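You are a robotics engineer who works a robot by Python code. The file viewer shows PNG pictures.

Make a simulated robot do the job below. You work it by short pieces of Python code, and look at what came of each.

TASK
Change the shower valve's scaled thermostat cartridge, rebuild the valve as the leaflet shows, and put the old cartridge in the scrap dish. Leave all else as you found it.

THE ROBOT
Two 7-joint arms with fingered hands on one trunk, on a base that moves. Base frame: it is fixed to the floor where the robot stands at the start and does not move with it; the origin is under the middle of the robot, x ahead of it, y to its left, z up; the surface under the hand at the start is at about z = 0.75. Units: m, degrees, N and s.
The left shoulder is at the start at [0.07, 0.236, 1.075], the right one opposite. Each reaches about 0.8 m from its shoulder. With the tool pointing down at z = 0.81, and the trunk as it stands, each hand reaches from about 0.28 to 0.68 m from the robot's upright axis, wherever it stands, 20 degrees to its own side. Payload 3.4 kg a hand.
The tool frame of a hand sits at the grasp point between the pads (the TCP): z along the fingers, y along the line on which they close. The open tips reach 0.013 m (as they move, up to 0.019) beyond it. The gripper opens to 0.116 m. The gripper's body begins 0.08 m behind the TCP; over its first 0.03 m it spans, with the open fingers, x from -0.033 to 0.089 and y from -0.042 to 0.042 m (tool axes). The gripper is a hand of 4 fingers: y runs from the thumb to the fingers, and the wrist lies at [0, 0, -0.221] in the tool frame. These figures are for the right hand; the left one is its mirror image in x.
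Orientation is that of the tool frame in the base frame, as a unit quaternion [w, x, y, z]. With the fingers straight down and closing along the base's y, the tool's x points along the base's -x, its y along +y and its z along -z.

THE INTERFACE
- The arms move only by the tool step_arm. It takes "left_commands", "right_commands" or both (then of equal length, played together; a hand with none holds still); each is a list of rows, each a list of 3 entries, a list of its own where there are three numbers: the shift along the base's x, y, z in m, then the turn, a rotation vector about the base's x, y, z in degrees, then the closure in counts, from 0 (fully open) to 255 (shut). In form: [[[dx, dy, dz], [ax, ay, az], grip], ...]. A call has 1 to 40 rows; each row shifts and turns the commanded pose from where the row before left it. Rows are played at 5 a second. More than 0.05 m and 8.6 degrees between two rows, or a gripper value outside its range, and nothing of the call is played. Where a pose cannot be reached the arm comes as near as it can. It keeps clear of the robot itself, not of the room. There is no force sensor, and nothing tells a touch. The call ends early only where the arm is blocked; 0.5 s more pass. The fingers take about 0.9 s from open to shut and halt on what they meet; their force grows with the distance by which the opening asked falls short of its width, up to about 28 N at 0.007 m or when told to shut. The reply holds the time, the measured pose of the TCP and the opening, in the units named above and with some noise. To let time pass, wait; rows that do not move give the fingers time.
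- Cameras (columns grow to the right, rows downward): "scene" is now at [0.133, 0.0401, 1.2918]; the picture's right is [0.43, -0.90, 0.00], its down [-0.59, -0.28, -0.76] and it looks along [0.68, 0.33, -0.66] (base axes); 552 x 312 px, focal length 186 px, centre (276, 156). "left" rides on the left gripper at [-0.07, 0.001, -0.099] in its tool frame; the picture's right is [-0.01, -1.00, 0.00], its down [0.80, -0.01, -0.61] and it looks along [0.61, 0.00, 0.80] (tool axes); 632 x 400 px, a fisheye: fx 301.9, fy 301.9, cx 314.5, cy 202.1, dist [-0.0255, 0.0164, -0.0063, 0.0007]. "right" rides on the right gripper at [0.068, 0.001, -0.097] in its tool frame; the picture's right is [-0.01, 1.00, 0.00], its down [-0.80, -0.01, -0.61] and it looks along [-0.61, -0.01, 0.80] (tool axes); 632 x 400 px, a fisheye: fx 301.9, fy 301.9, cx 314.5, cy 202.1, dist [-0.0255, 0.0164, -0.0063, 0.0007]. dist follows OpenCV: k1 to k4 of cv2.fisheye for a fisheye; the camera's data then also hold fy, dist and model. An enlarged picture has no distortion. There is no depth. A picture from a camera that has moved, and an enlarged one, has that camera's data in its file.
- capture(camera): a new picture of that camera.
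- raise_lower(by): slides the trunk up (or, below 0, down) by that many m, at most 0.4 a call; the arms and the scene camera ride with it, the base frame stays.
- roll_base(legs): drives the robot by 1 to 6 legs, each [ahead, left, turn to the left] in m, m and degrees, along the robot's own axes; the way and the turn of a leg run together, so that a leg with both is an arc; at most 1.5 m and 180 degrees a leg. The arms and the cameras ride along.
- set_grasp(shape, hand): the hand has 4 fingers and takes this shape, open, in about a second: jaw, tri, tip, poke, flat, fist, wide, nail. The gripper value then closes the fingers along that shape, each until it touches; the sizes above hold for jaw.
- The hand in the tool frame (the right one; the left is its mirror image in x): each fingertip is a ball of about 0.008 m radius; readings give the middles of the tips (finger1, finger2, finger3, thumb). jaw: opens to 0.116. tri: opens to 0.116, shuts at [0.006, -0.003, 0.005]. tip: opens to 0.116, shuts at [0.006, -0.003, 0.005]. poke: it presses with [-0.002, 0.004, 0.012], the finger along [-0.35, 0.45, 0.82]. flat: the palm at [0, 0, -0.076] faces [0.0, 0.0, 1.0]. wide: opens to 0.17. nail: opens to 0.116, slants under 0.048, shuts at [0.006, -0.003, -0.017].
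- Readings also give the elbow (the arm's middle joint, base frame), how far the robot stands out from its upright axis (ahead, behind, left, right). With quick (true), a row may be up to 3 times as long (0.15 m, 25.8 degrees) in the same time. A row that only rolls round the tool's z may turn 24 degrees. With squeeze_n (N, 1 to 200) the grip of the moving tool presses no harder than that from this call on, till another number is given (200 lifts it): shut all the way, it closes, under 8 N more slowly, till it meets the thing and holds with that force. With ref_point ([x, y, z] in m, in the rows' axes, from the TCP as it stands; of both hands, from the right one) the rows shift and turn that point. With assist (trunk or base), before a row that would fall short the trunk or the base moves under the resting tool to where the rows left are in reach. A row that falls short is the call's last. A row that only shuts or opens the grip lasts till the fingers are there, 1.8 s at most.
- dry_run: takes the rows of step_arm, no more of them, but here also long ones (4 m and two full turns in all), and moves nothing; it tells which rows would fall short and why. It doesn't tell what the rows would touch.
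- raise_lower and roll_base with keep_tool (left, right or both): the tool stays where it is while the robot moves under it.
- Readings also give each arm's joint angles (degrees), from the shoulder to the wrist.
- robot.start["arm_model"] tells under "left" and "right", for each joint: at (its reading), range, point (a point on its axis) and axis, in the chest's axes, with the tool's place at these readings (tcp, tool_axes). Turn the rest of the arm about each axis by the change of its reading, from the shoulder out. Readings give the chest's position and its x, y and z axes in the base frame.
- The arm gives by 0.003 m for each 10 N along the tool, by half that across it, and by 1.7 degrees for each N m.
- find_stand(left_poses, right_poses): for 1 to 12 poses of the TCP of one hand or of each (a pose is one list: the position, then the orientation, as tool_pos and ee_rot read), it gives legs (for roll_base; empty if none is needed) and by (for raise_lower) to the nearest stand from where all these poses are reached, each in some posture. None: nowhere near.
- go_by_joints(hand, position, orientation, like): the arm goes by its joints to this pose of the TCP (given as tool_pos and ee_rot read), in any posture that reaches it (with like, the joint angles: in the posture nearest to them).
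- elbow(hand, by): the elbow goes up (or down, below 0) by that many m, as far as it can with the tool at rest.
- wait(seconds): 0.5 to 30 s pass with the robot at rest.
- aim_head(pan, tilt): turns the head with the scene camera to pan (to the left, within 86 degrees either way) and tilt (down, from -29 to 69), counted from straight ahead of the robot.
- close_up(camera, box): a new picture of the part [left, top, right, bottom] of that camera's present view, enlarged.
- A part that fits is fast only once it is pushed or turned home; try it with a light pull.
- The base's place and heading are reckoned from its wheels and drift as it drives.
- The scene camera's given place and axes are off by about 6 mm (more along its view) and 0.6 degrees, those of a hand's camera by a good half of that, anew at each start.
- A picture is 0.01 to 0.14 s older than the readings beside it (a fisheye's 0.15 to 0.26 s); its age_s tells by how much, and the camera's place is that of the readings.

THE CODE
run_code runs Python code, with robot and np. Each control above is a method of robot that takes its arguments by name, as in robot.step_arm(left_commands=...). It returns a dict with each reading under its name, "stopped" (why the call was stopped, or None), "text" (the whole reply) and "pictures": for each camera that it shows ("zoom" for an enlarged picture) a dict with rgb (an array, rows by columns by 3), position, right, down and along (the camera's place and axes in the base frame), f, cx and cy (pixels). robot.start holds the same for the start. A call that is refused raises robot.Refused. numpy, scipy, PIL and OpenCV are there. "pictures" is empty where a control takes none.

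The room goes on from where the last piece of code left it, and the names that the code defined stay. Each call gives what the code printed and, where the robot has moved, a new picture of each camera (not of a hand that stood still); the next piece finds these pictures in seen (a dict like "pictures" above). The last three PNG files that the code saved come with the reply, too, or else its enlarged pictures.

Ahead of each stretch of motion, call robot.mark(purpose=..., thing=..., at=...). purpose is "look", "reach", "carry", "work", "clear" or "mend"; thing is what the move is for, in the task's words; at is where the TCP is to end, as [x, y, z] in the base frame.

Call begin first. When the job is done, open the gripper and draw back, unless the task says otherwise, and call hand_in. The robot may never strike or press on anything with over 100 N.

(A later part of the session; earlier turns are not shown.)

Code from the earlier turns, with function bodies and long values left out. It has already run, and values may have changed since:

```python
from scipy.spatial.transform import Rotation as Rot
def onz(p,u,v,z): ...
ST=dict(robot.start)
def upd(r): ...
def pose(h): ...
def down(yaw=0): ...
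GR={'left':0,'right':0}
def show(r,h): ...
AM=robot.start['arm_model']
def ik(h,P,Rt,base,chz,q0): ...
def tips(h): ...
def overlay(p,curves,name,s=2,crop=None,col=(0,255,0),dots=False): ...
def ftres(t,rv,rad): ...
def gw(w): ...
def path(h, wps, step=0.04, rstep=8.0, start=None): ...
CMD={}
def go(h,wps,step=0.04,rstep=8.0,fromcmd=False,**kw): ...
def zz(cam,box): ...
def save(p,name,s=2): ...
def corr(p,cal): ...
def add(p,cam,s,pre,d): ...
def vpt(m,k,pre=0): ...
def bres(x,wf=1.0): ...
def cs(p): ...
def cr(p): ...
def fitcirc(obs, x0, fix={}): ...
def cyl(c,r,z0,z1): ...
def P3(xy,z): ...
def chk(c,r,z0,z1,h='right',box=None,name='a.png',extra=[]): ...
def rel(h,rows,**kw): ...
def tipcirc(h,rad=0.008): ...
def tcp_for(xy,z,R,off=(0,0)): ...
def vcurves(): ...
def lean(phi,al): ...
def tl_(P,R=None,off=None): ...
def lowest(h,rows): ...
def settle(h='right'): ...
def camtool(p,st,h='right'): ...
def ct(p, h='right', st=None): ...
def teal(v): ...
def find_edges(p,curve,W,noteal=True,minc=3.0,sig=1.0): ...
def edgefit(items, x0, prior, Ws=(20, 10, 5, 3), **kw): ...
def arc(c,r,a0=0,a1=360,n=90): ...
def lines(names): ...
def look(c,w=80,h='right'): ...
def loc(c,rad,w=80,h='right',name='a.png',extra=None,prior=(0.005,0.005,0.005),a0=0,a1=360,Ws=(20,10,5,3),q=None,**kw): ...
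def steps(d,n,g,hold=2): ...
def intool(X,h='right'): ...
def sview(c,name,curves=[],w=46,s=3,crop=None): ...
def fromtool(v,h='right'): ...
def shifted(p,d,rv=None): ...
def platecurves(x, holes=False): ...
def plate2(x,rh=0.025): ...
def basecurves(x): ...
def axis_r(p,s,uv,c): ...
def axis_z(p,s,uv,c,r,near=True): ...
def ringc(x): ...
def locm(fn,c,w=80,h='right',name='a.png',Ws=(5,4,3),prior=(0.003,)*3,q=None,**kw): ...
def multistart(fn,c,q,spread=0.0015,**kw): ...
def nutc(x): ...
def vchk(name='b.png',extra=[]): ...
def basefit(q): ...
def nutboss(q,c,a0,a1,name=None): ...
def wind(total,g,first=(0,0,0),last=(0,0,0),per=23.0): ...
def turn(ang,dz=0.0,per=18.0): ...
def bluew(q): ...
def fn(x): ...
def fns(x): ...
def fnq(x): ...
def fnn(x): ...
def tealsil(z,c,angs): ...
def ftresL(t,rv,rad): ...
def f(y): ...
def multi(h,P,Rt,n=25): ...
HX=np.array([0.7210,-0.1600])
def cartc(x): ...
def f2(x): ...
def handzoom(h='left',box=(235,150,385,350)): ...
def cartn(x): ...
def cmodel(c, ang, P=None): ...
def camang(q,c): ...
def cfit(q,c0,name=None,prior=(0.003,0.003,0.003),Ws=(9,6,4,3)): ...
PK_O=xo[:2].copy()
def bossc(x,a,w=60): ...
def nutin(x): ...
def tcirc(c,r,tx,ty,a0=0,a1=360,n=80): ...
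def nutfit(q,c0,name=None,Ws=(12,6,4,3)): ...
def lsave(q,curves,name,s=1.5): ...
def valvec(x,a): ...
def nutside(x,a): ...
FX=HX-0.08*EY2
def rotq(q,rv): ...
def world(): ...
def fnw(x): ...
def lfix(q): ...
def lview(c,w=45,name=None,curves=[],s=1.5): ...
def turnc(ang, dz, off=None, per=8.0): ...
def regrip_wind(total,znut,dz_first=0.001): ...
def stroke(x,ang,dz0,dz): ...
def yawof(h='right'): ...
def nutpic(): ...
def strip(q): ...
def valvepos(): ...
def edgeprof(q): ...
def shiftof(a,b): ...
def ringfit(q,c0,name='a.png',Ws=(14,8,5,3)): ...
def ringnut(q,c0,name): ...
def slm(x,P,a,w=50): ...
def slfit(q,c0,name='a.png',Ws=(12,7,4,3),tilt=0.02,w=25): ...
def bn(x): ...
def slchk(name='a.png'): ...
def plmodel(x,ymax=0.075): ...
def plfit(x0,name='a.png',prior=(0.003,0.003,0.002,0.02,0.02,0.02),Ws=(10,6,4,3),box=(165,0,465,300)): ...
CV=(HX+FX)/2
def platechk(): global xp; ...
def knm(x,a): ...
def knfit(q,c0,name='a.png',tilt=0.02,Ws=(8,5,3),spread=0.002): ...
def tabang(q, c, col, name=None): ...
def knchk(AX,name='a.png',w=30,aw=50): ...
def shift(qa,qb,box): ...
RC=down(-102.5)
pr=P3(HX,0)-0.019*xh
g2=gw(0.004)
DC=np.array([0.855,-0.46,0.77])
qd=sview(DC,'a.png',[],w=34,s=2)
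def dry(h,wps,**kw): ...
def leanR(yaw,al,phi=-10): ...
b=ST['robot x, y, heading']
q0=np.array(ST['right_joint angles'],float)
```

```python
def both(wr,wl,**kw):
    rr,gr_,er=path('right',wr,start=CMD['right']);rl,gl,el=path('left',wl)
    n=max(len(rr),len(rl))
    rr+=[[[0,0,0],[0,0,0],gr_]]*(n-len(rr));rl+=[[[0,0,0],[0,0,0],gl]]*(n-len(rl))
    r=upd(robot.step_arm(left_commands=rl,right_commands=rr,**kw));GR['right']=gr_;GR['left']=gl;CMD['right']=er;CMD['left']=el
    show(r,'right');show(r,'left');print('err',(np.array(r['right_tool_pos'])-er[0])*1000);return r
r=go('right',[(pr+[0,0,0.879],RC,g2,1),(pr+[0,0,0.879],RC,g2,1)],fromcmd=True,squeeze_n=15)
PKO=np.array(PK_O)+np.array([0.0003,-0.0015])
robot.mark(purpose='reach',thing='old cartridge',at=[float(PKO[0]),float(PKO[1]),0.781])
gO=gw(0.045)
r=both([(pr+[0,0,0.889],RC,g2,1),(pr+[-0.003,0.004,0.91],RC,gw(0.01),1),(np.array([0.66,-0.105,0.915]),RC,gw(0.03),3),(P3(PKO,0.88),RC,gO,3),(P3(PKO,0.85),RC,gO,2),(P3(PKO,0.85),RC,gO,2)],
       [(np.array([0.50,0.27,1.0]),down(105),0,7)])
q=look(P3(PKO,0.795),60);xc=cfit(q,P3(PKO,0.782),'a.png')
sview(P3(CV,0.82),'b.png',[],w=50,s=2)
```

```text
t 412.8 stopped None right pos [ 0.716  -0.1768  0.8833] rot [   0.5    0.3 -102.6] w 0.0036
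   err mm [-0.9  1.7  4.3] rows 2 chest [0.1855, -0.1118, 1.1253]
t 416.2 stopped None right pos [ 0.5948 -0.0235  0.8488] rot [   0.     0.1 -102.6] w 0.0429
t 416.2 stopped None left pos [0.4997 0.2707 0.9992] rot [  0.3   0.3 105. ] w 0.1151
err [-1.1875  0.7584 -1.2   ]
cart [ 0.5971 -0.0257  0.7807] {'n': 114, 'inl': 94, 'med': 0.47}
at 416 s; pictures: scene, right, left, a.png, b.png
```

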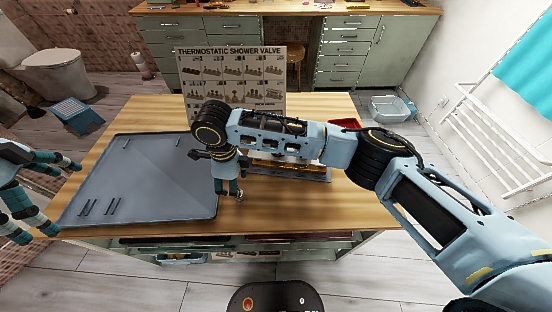

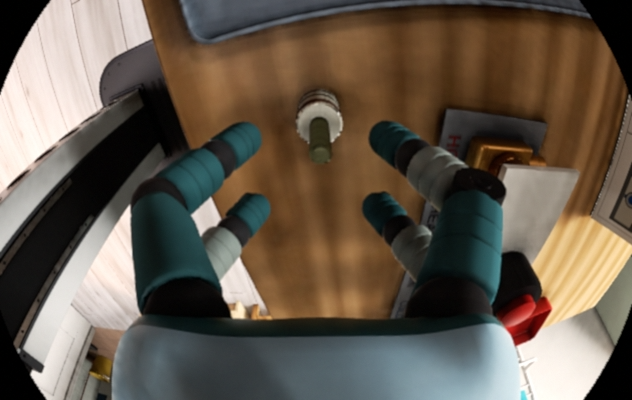

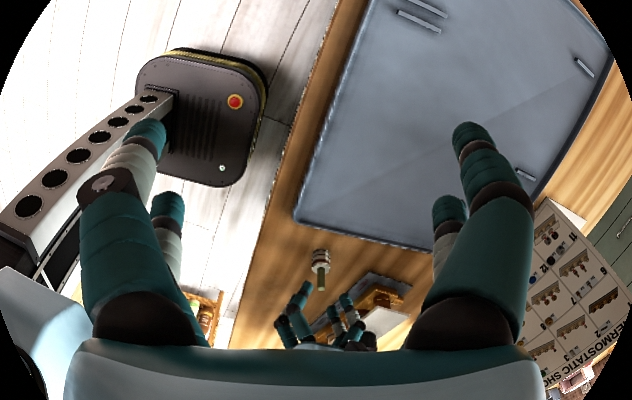

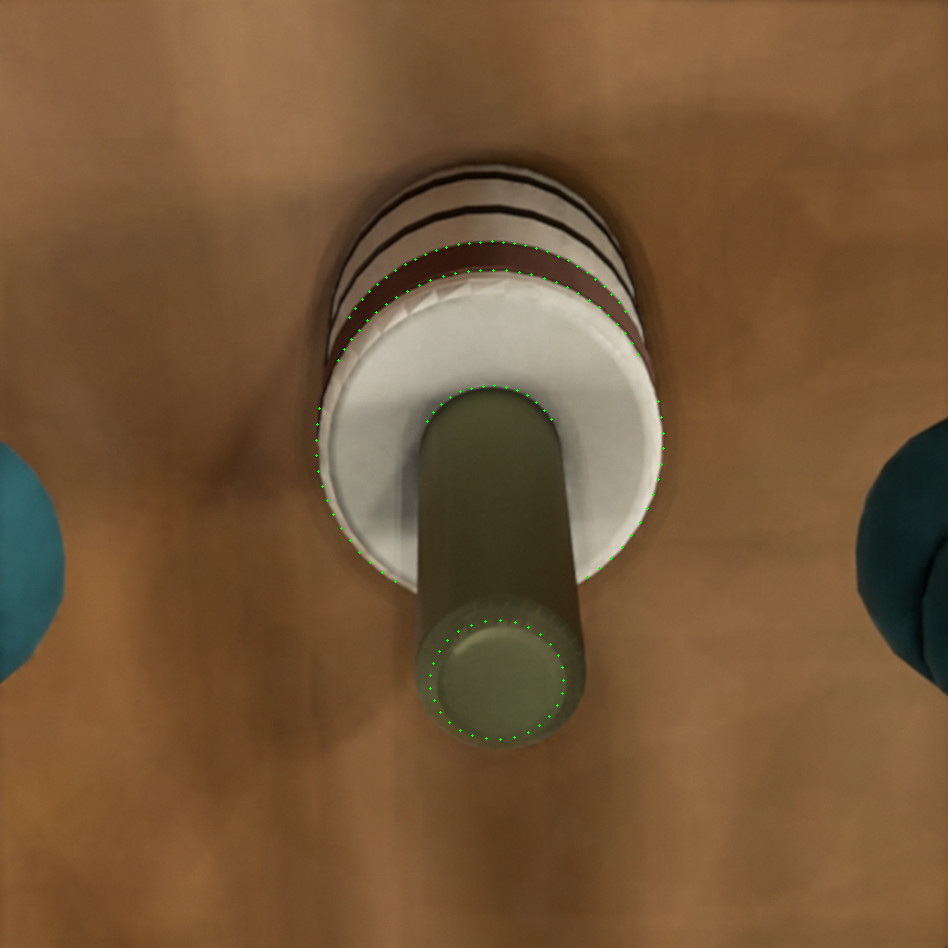

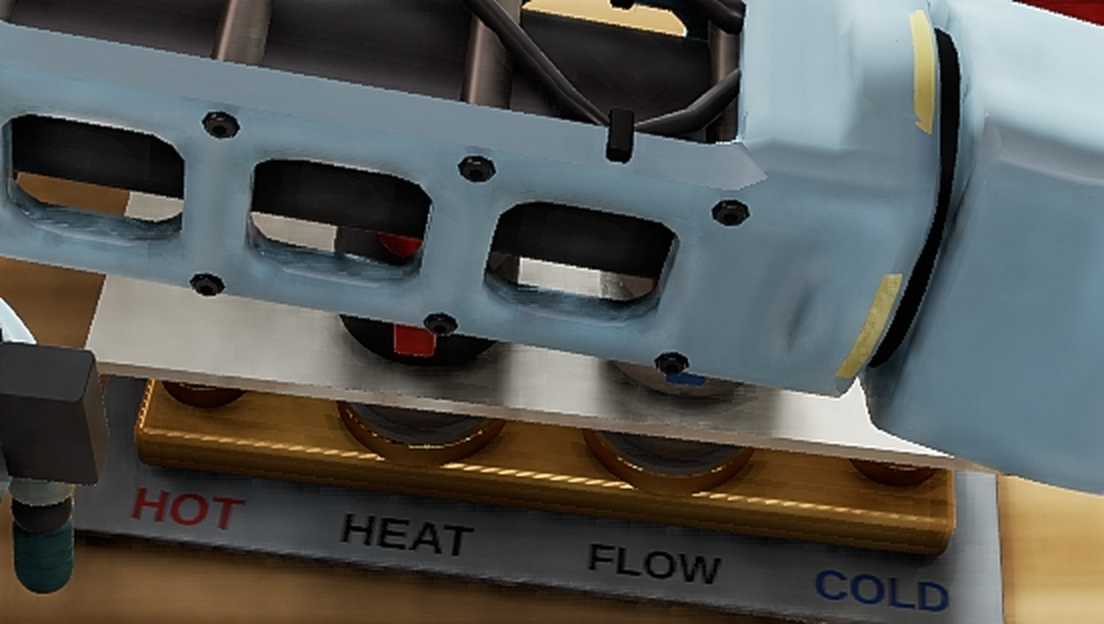

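```python
PC=np.array([0.5970,-0.0253])
r=go('right',[(P3(PC,0.82),RC,gw(0.04),2),(P3(PC,0.79),RC,gw(0.032),2),(P3(PC,0.7805),RC,gw(0.03),2),(P3(PC,0.7805),RC,gw(0.03),1)])
q=look(P3(PC,0.79),85);xc=cfit(q,P3(PC,0.782),'a.png');print('in tool',intool(xc)*1000);print(tips('right'))
ql=look(P3(PC,0.785),40,'left');overlay(ql,[arc(P3(PC,0.782),0.0147)],'b.png',1.5,dots=True)
```

```text
t 417.8 stopped None right pos [ 0.5962 -0.0258  0.779 ] rot [  -0.1    0.  -102.6] w 0.0289
   err mm [-0.8 -0.5 -1.5] rows 7 chest [0.1867, -0.1102, 1.1243]
cart [ 0.597  -0.0244  0.7802] {'n': 110, 'inl': 92, 'med': 0.36}
in tool [ 1.5614  0.4731 -1.2039]
[[ 0.6224 -0.0126  0.7743]
 [ 0.6145 -0.049   0.7743]
 [ 0.5694 -0.0392  0.7738]
 [ 0.5791 -0.0023  0.7735]]
at 418 s; pictures: scene, right, a.png, b.png
```

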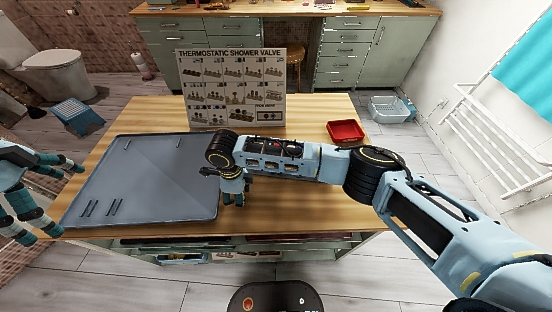

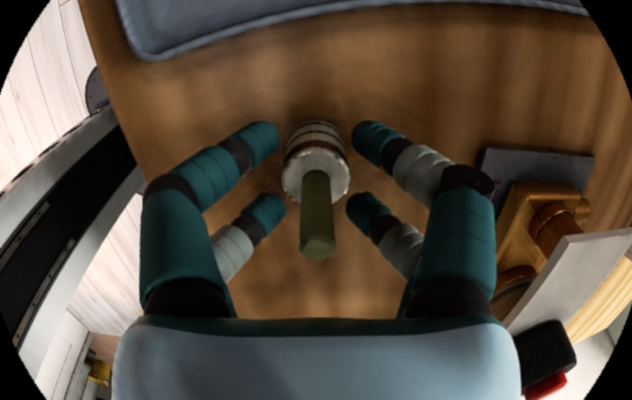

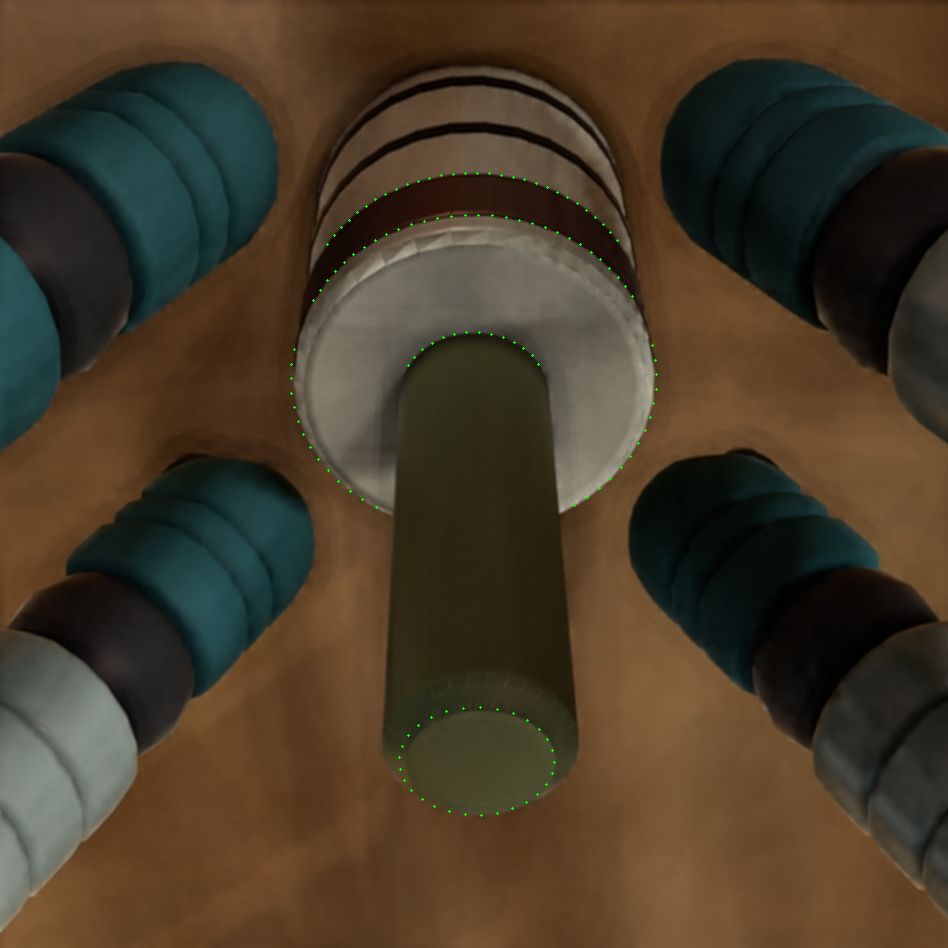

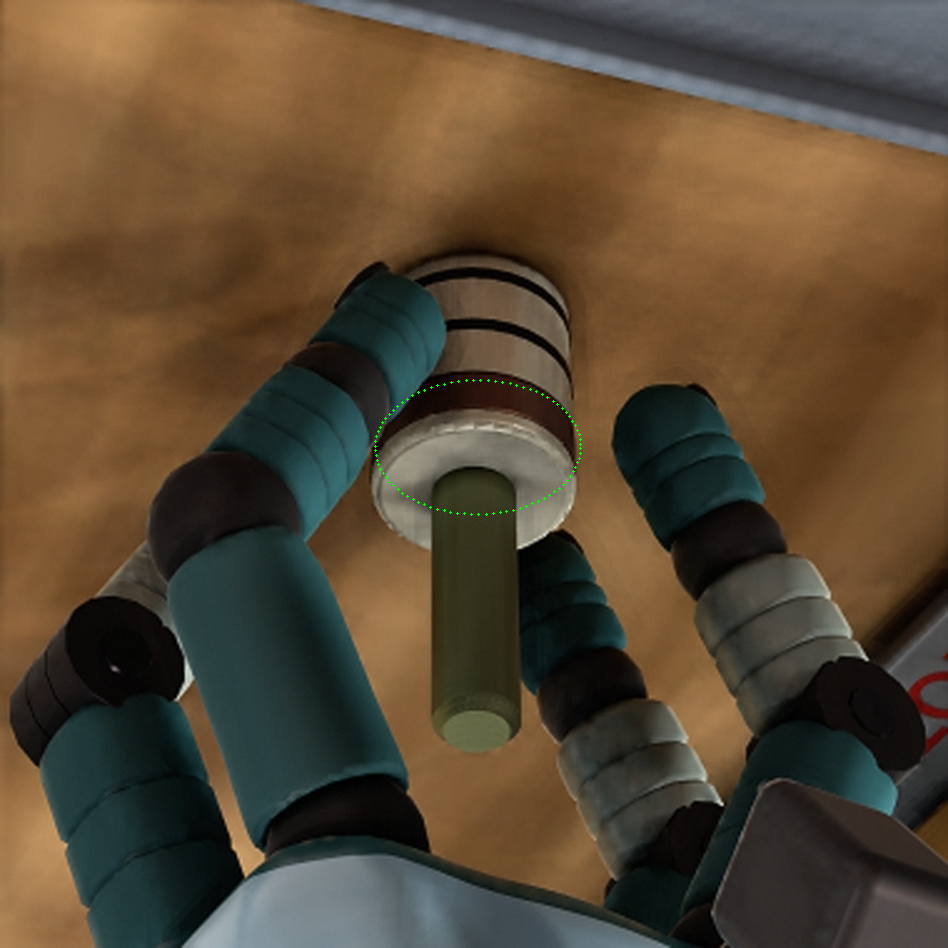

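```python
d=RC.apply([0.0018,0.0004,0]).tolist()
rows=[[d,[0,0,0],gw(0.022)],[[0,0,0],[0,0,0],gw(0.013)],[[0,0,0],[0,0,0],gw(0.007)],[[0,0,0],[0,0,0],gw(0.002)],[[0,0,0],[0,0,0],gw(0.002)]]
r=rel('right',rows,squeeze_n=10)
q=look(P3(PC,0.79),85);xc=cfit(q,P3(PC,0.782),'a.png');print('in tool',intool(xc)*1000);print(np.array(ST['right_fingertips'])*1000)
```

```text
t 419.9 stopped None right pos [ 0.5965 -0.0258  0.7806] rot [   0.     0.1 -102.6] w 0.0087
cart [ 0.5959 -0.0261  0.7823] {'n': 55, 'inl': 44, 'med': 0.35}
in tool [-0.3914 -0.4867 -1.673 ]
[[ 18.7   8.2   2.8]
 [-19.4   7.2   2.1]
 [-18.9  -7.6   3.4]
 [ 19.   -9.    2.6]]
at 420 s; pictures: scene, right, a.png
```

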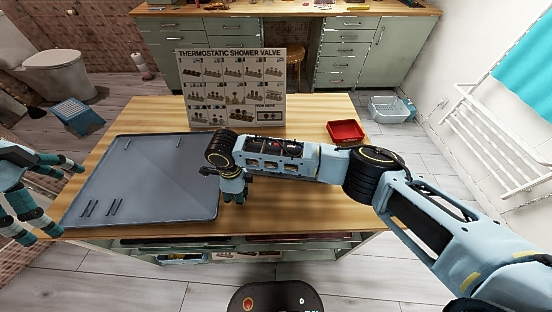

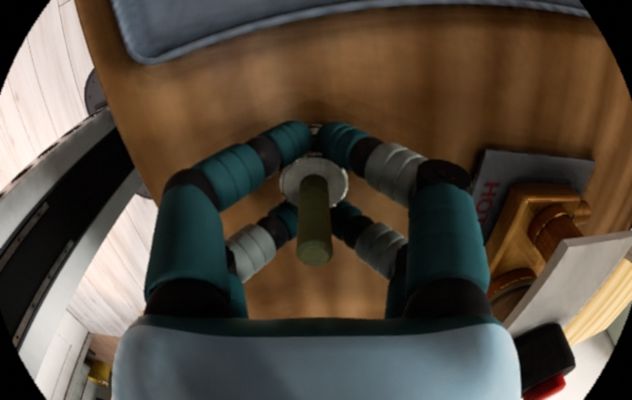

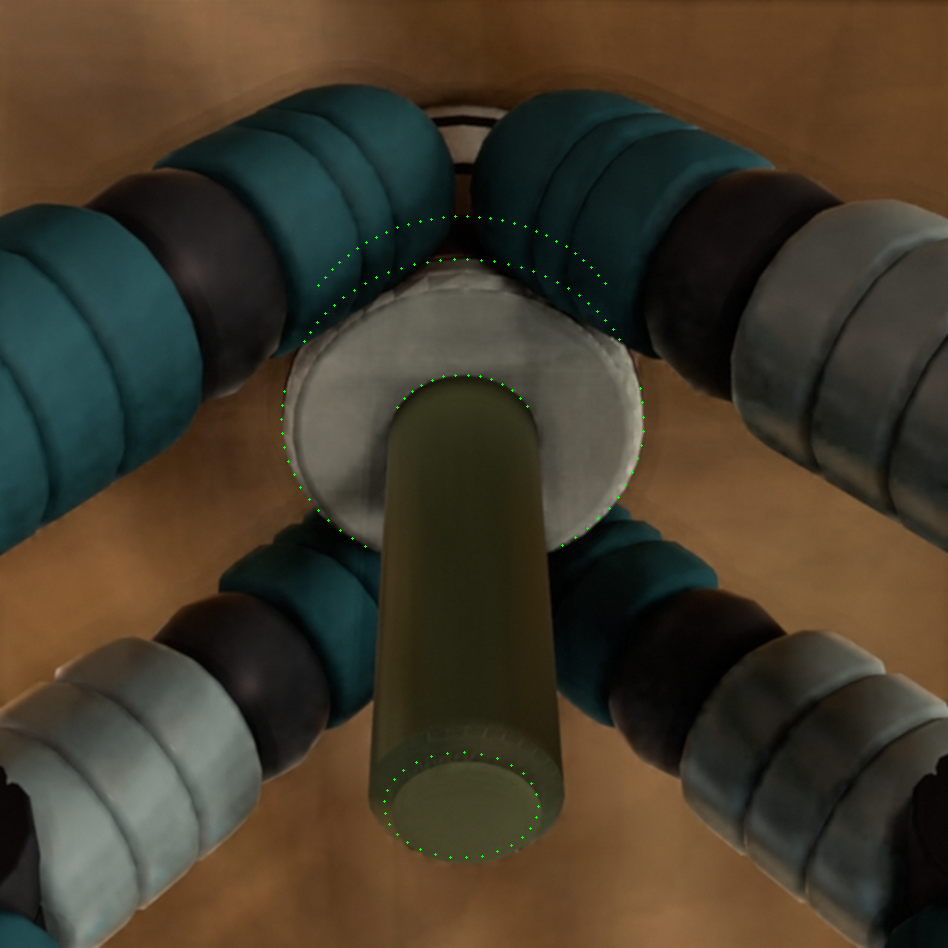

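```python
robot.mark(purpose='carry',thing='old cartridge to the scrap dish',at=[0.855,-0.45,0.787])
gC=gw(0.002)
rows=[[[0,0,0.005],[0,0,0],gC],[[0,0,0.01],[0,0,0],gC],[[0,0,0.015],[0,0,0],gC]]
r=rel('right',rows,squeeze_n=10)
q=look(fromtool([0,0,-0.008]),85);xc=cfit(q,fromtool([0,0,-0.0017]),'a.png');print('in tool',intool(xc)*1000);print(np.array(ST['right_fingertips'])*1000)
ql=look(fromtool([0,0,0.0]),40,'left');overlay(ql,[],'b.png',1.5,dots=True)
```

```text
t 421.3 stopped None right pos [ 0.5962 -0.0226  0.8098] rot [   0.     0.1 -102.6] w 0.0034
cart [ 0.5954 -0.0222  0.8119] {'n': 43, 'inl': 32, 'med': 0.41}
in tool [ 0.2485 -0.8585 -2.1129]
[[ 19.1   6.6   2.5]
 [-18.8   5.7   2.4]
 [-19.8  -7.1   3.6]
 [ 19.1  -6.5   2.9]]
at 421 s; pictures: scene, right, a.png, b.png
```

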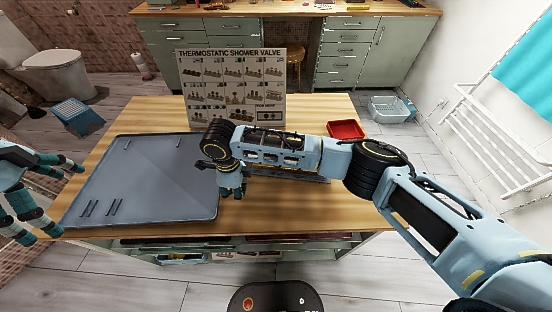

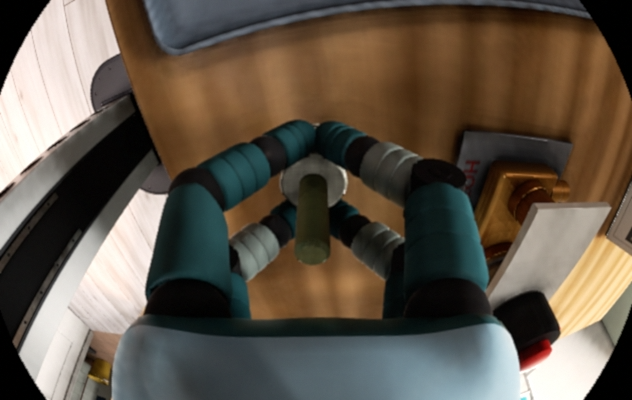

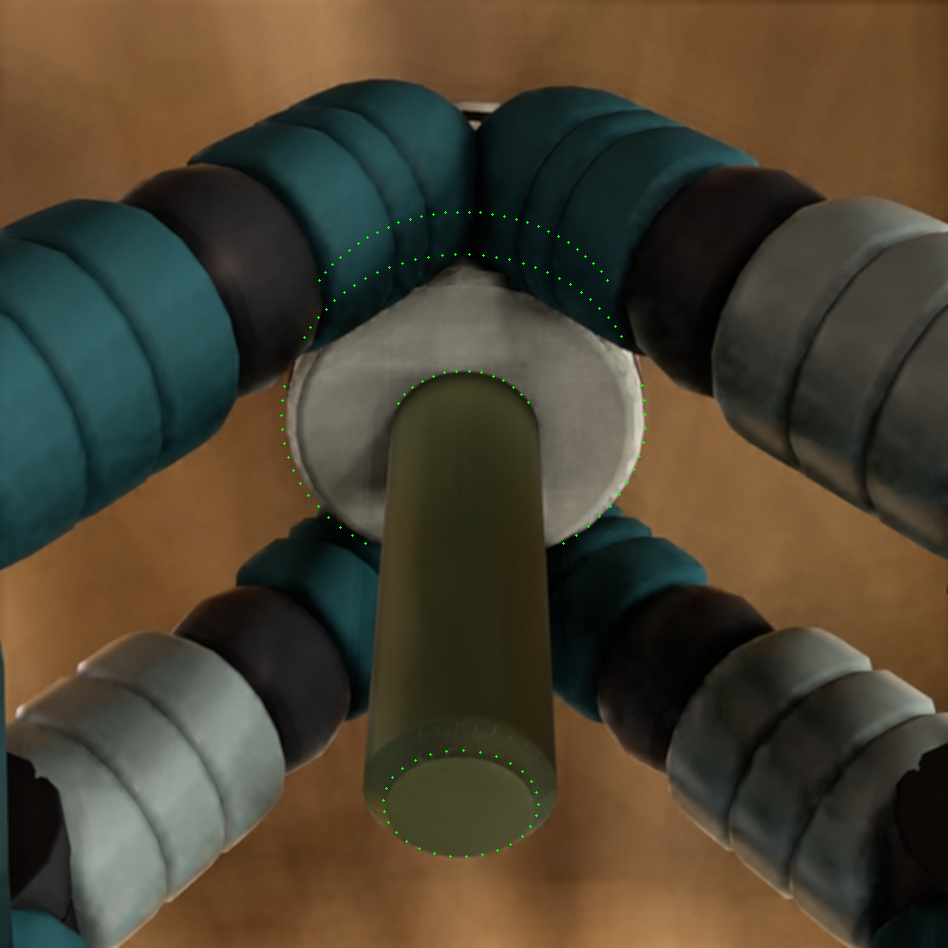

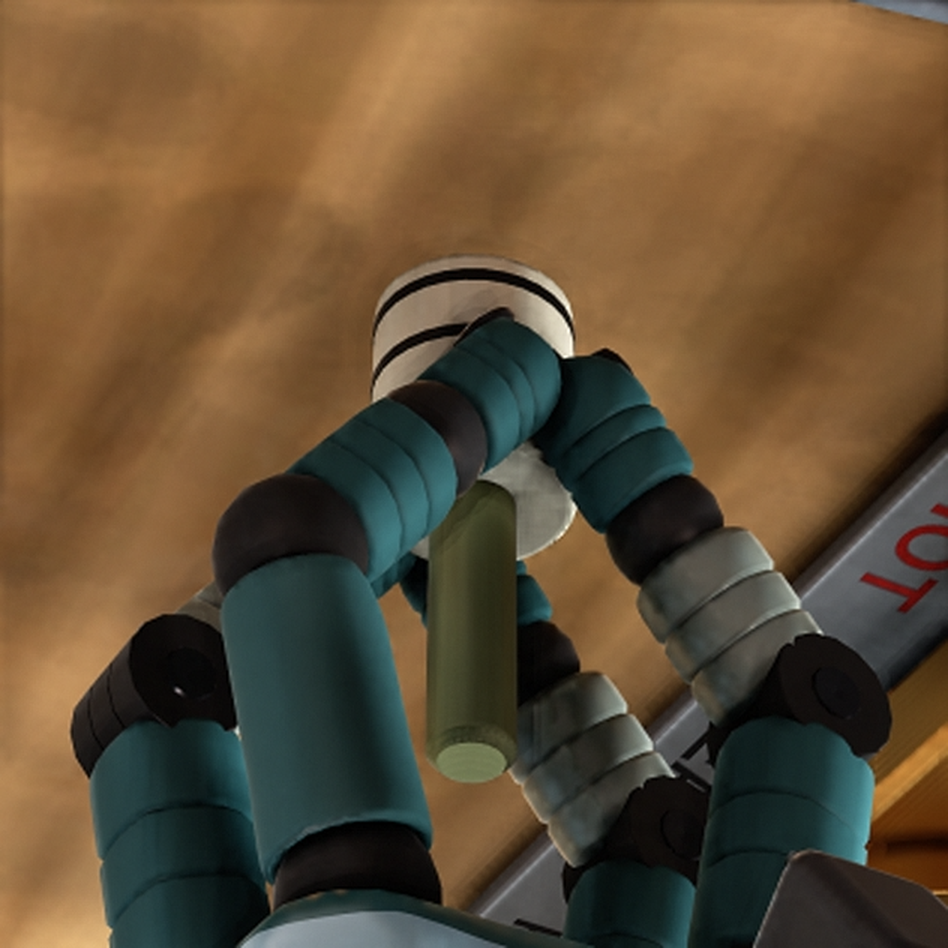

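```python
RL=leanR(-102.5,15)
p0,R0=pose('right')
DT=np.array([0.853,-0.450,0.835])
C=[p0,np.array([0.60,-0.06,0.96]),np.array([0.60,-0.36,0.93]),DT+[-0.04,0.0,0.07],DT]
from math import comb
def bez(C,t): n=len(C)-1;return sum(comb(n,i)*t**i*(1-t)**(n-i)*C[i] for i in range(n+1))
ts=np.linspace(0,1,400);pts=np.array([bez(C,t) for t in ts]);s=np.r_[0,np.cumsum(np.linalg.norm(np.diff(pts,axis=0),axis=1))]
N=18;u=np.arange(1,N+1)/N;uu=0.45*u+0.55*(3*u**2-2*u**3)
wps=[]
for k in uu:
    t=np.interp(k*s[-1],s,ts);f=np.clip((k-0.3)/0.65,0,1)
    wps.append((bez(C,t),leanR(-102.5,15*f),gC,1))
W=np.array([w[0] for w in wps]);print(s[-1],np.round(W,3),np.linalg.norm(np.diff(np.vstack([p0,W]),axis=0),axis=1).max())
print('knob gap',min(np.linalg.norm(pts[:,:2]-np.array(A),axis=1).min() for A in (HX,FX)))
rows,_,_=path('right',wps);print(robot.dry_run(right_commands=rows)['text'][:300])
```

```text
0.5946121661063175 [[ 0.597 -0.028  0.827]
 [ 0.597 -0.04   0.847]
 [ 0.599 -0.059  0.867]
 [ 0.602 -0.085  0.884]
 [ 0.607 -0.117  0.899]
 [ 0.615 -0.153  0.909]
 [ 0.625 -0.191  0.915]
 [ 0.639 -0.23   0.919]
 [ 0.656 -0.268  0.919]
 [ 0.676 -0.305  0.917]
 [ 0.699 -0.339  0.912]
 [ 0.724 -0.369  0.906]
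 [ 0.751 -0.395  0.897]
 [ 0.777 -0.416  0.887]
 [ 0.802 -0.432  0.876]
 [ 0.825 -0.443  0.863]
 [ 0.842 -0.448  0.849]
 [ 0.853 -0.45   0.835]] 0.04198753352062288
knob gap 0.05572629418568074
every row is in reach
right fingertips at the last pose, as now bent (base frame): [[0.866, -0.434, 0.835], [0.857, -0.471, 0.835], [0.845, -0.468, 0.83], [0.853, -0.431, 0.832]]
at 421 s; pictures: scene
```

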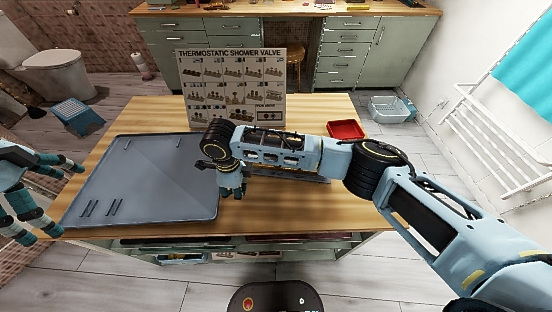

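```python
r=go('right',wps+[(DT,RL,gC,1)],squeeze_n=10)
print(np.array(ST['right_fingertips'])*1000,ST['right_joint angles'])
def rrect(c,a,b,z,yaw=3):
    R=Rot.from_euler('z',yaw,degrees=True);P=[[-a,-b],[a,-b],[a,b],[-a,b],[-a,-b]]
    out=[]
    for i in range(4):
        for t in np.linspace(0,1,20): 
            v=np.array(P[i])*(1-t)+np.array(P[i+1])*t;out.append(R.apply([v[0],v[1],0])+[c[0],c[1],z])
    return np.array(out)
ph=ct(robot.capture(camera='right')['pictures']['right'])
overlay(ph,[rrect((0.867,-0.456),0.054,0.065,0.775),arc(np.array([0.861,-0.451,0.753]),0.0147)],'a.png',2,dots=True)
sview(np.array([0.86,-0.456,0.79]),'b.png',[rrect((0.867,-0.456),0.054,0.065,0.775)],w=34,s=2)
```

```text
t 426.2 stopped None right pos [ 0.8551 -0.4505  0.836 ] rot [  11.3  -12.9 -102. ] w 0.0033
   err mm [ 2.1 -0.5  1. ] rows 19 chest [0.187, -0.1118, 1.1228]
[[ 19.2   6.    2.5]
 [-18.8   5.7   2.4]
 [-18.8  -6.6   3.2]
 [ 19.1  -6.5   2.9]] [76.7, 27.6, -73.0, 40.2, 69.2, -73.6, 22.5]
at 426 s; pictures: scene, right, a.png, b.png
```

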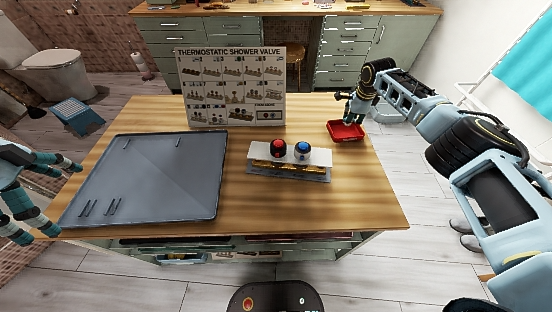

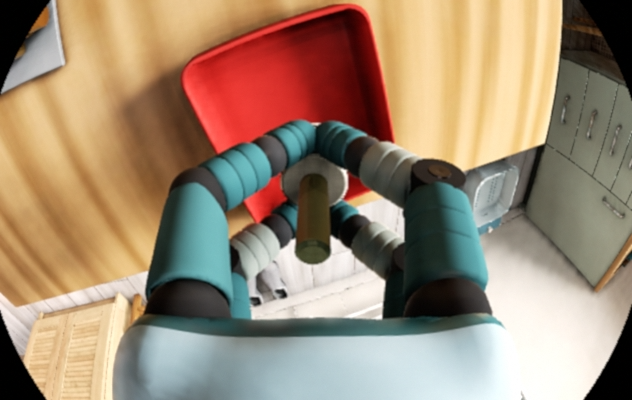

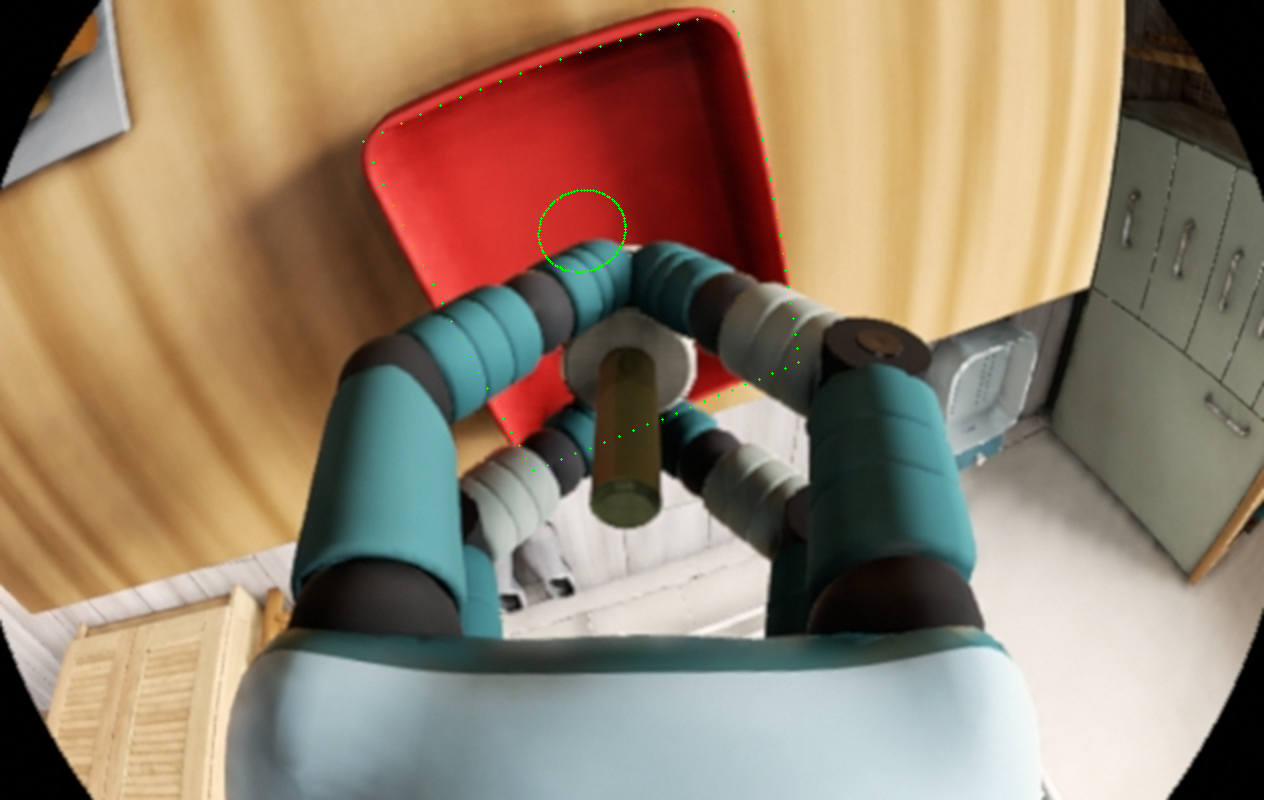

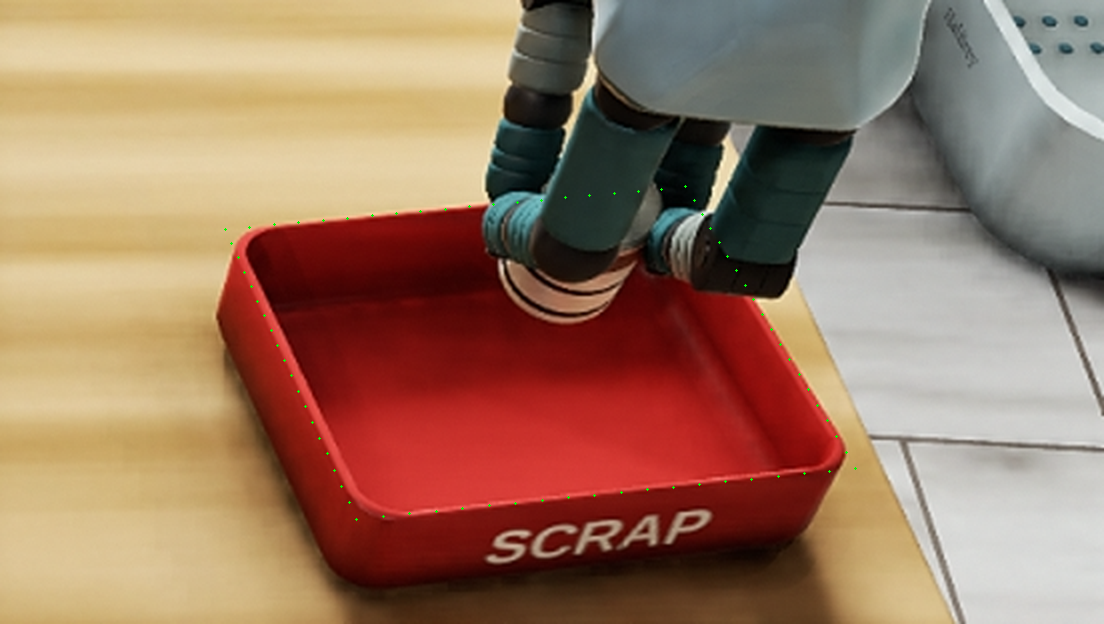

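```python
RL2=leanR(-102.5,14)
DE=np.array([0.854,-0.451,0.7855])
w2=[(DE+[0,0,0.028],RL,gC,1),(DE+[0,0,0.012],RL2,gC,1),(DE+[0,0,0.004],RL2,gC,1),(DE,RL2,gC,1),(DE,RL2,gC,2)]
rows,_,_=path('right',w2,start=CMD['right']);t=robot.dry_run(right_commands=rows)['text'];print(t[:200])
if t.startswith('every row'):
    r=go('right',w2,fromcmd=True,squeeze_n=10)
    print(np.array(ST['right_fingertips'])*1000,ST['right_joint angles'])
    q=look(fromtool([0,0,-0.008]),85);xc=cfit(q,fromtool([0,0,-0.0017]),None);overlay(q,[],'a.png',1.5)
    sview(np.array([0.86,-0.456,0.78]),'b.png',[rrect((0.867,-0.456),0.054,0.065,0.775)],w=30,s=2)
```

```text
every row is in reach
right fingertips at the last pose, as now bent (base frame): [[0.866, -0.435, 0.786], [0.858, -0.472, 0.785], [0.845, -0.469, 0.782], [0.853, -0.432, 0.782]]
t 427.7 stopped None right pos [ 0.8566 -0.4514  0.7875] rot [  10.8  -12.5 -102. ] w 0.0031
   err mm [ 2.6 -0.4  2. ] rows 6 chest [0.1866, -0.1115, 1.1228]
[[ 19.2   6.    2.5]
 [-18.8   5.7   2.4]
 [-18.6  -6.1   3.3]
 [ 18.6  -5.5   3.4]] [73.5, 21.3, -72.2, 28.2, 68.8, -67.9, 17.2]
cart [ 0.8572 -0.4559  0.784 ] {'n': 31, 'inl': 19, 'med': 0.85}
at 428 s; pictures: scene, right, a.png, b.png
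```

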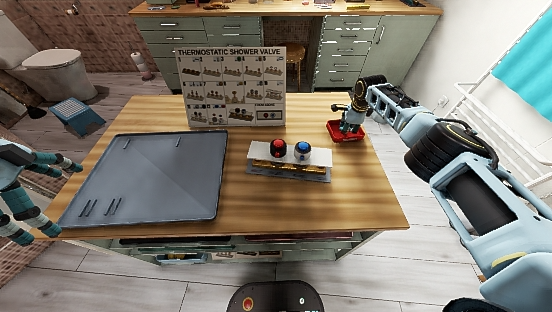

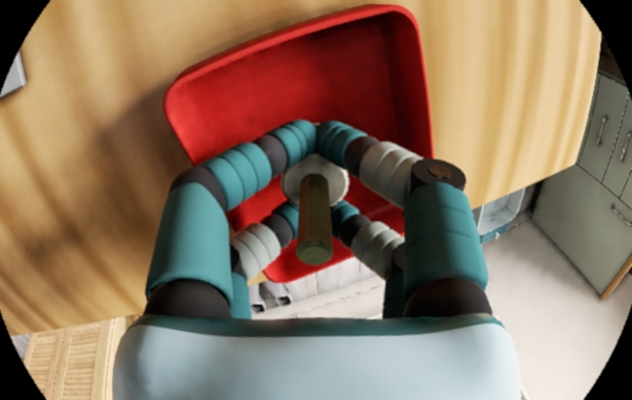

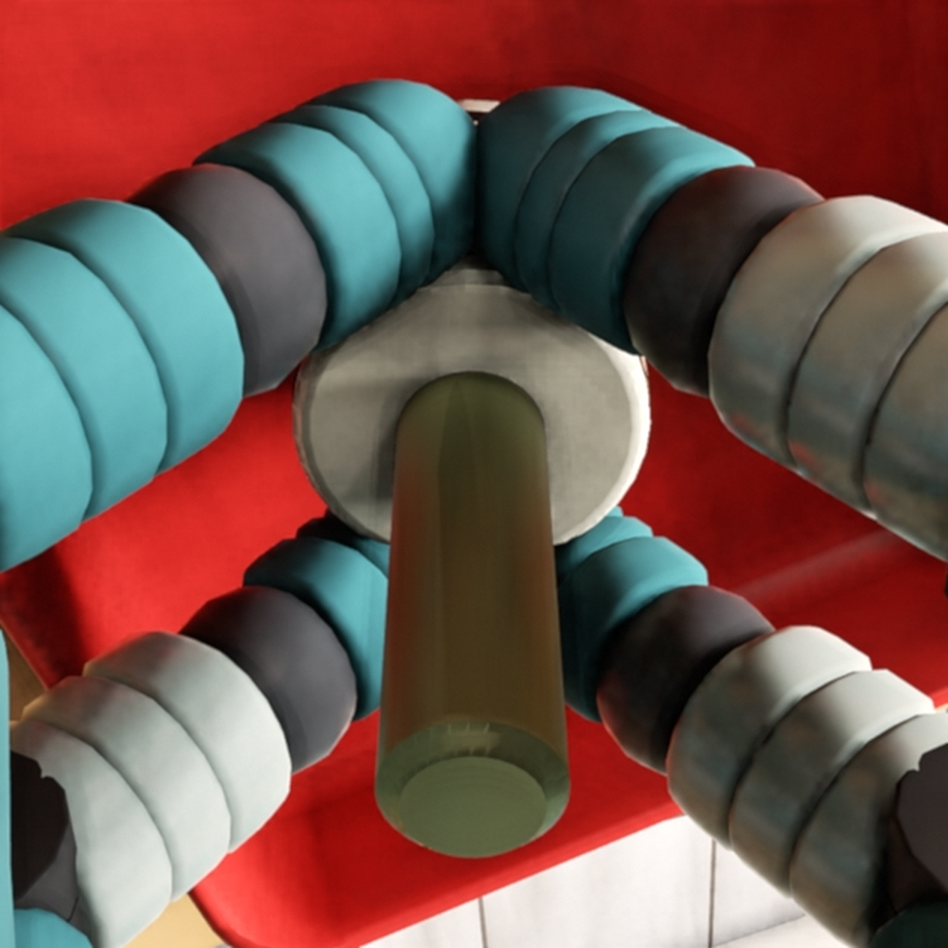

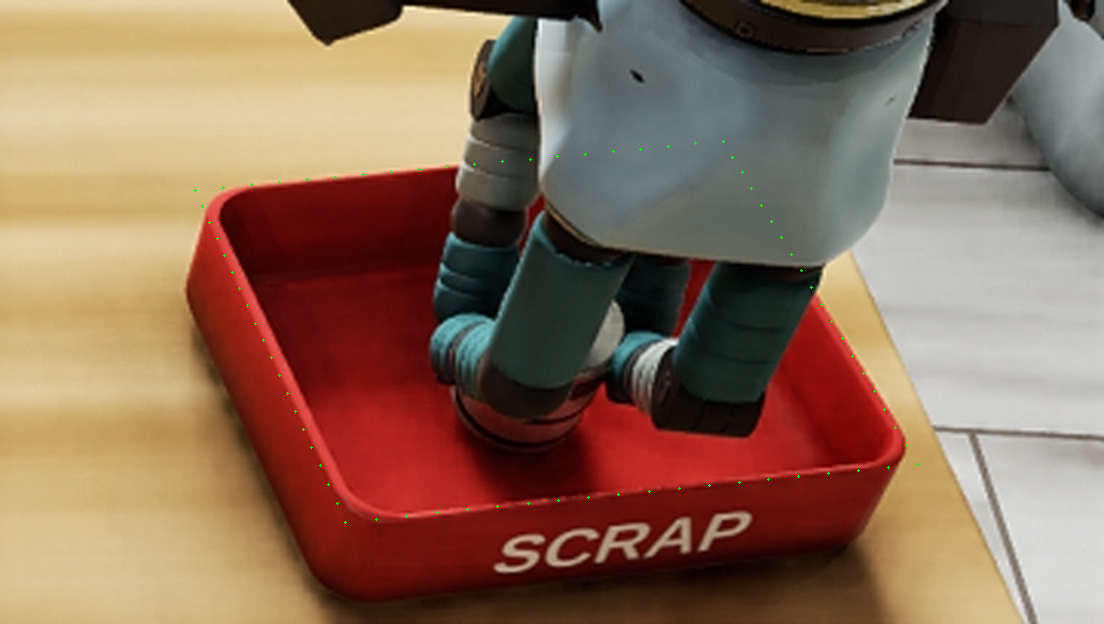

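```python
robot.mark(purpose='clear',thing='old cartridge in the scrap dish',at=[0.80,-0.44,0.90])
rows=[[[0,0,-0.0005],[0,0,0],gw(0.006)],[[0,0,0],[0,0,0],gw(0.011)],[[0,0,0],[0,0,0],gw(0.016)],[[0,0,0],[0,0,0],gw(0.022)],[[0,0,0],[0,0,0],gw(0.03)],[[0,0,0],[0,0,0],gw(0.038)],[[0,0,0],[0,0,0],gw(0.038)]]
r=rel('right',rows,squeeze_n=10)
print(np.array(ST['right_fingertips'])*1000)
sview(np.array([0.86,-0.456,0.78]),'b.png',[rrect((0.867,-0.456),0.054,0.065,0.775)],w=30,s=2)
```

```text
t 430.2 stopped None right pos [ 0.8559 -0.4503  0.7865] rot [  10.9  -12.4 -102. ] w 0.036
[[ 18.7  26.5   5.1]
 [-18.8  26.7   4.8]
 [-18.8 -26.7   5.1]
 [ 17.6 -27.2   4.7]]
at 430 s; pictures: scene, right, b.png
```

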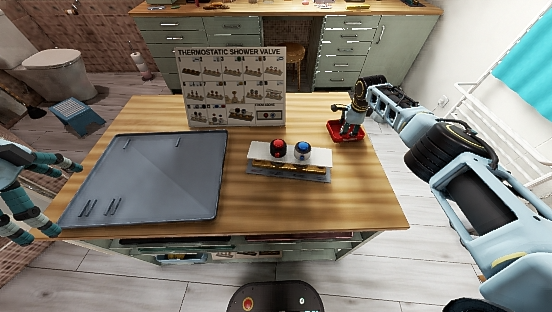

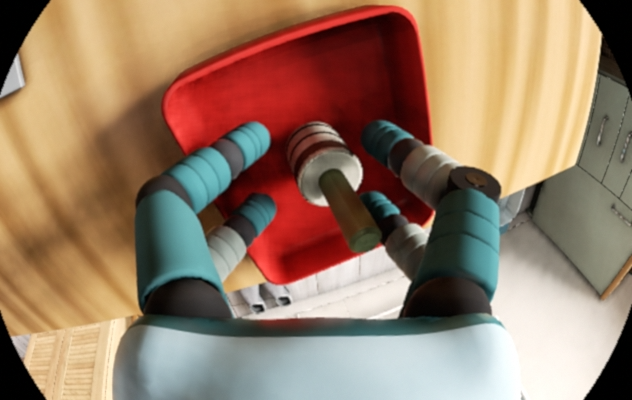

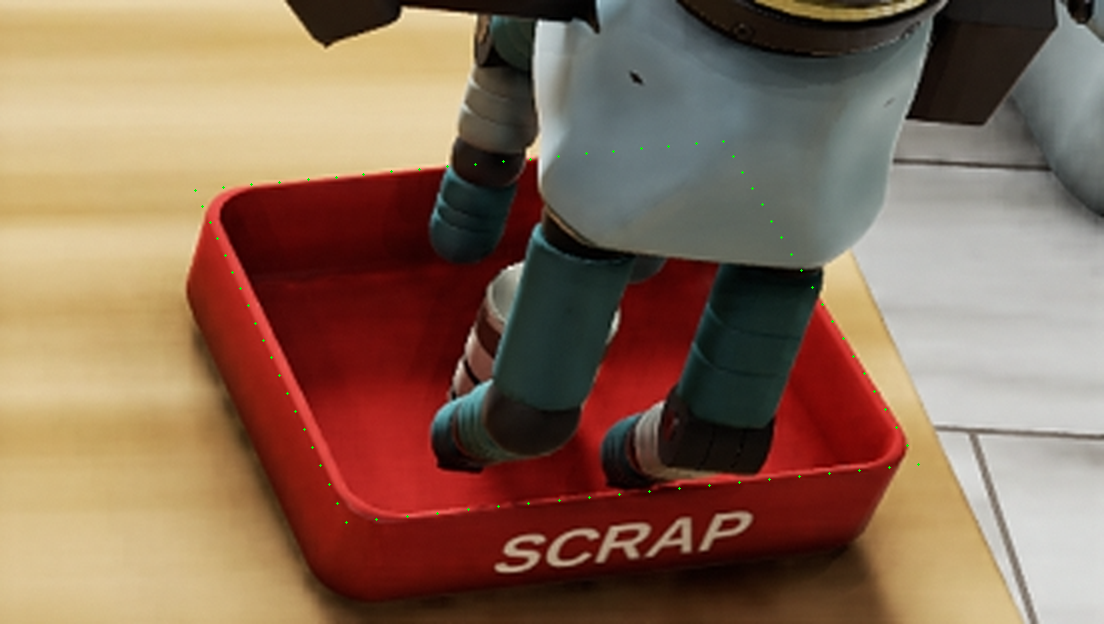

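```python
robot.mark(purpose='clear',thing='scrap dish',at=[0.60,-0.43,0.98])
p,R=pose('right')
w3=[(p+[0,0,0.012],RL2,gw(0.04),1),(p+[-0.001,0,0.04],RL2,gw(0.045),1),(p+[-0.005,0,0.075],RL2,gw(0.06),1),(p+[-0.025,0,0.108],leanR(-102.5,13),gw(0.08),1),(p+[-0.058,0.002,0.135],leanR(-102.5,11),gw(0.1),1),(np.array([0.62,-0.43,0.975]),leanR(-102.5,0),0,5),(np.array([0.60,-0.43,0.98]),leanR(-102.5,0),0,1)]
rows,_,_=path('right',w3);t=robot.dry_run(right_commands=rows)['text'];print(t[:200])
if t.startswith('every row'):
    r=go('right',w3,step=0.045)
    sview(np.array([0.86,-0.456,0.78]),'a.png',[rrect((0.867,-0.456),0.054,0.065,0.775)],w=30,s=2)
    sview(P3(CV,0.81),'b.png',[],w=50,s=2.5)
    vchk('c.png')
```

```text
every row is in reach
right fingertips at the last pose, as now bent (base frame): [[0.63, -0.419, 0.975], [0.622, -0.456, 0.975], [0.569, -0.445, 0.975], [0.577, -0.408, 0.975]]
t 433.0 stopped None right pos [ 0.5984 -0.432   0.9804] rot [  -0.3   -0.4 -102.4] w 0.1158
   err mm [-1.6 -2.   0.4] rows 11 chest [0.1855, -0.1124, 1.1198]
at 433 s; pictures: scene, right, a.png, b.png, c.png
```

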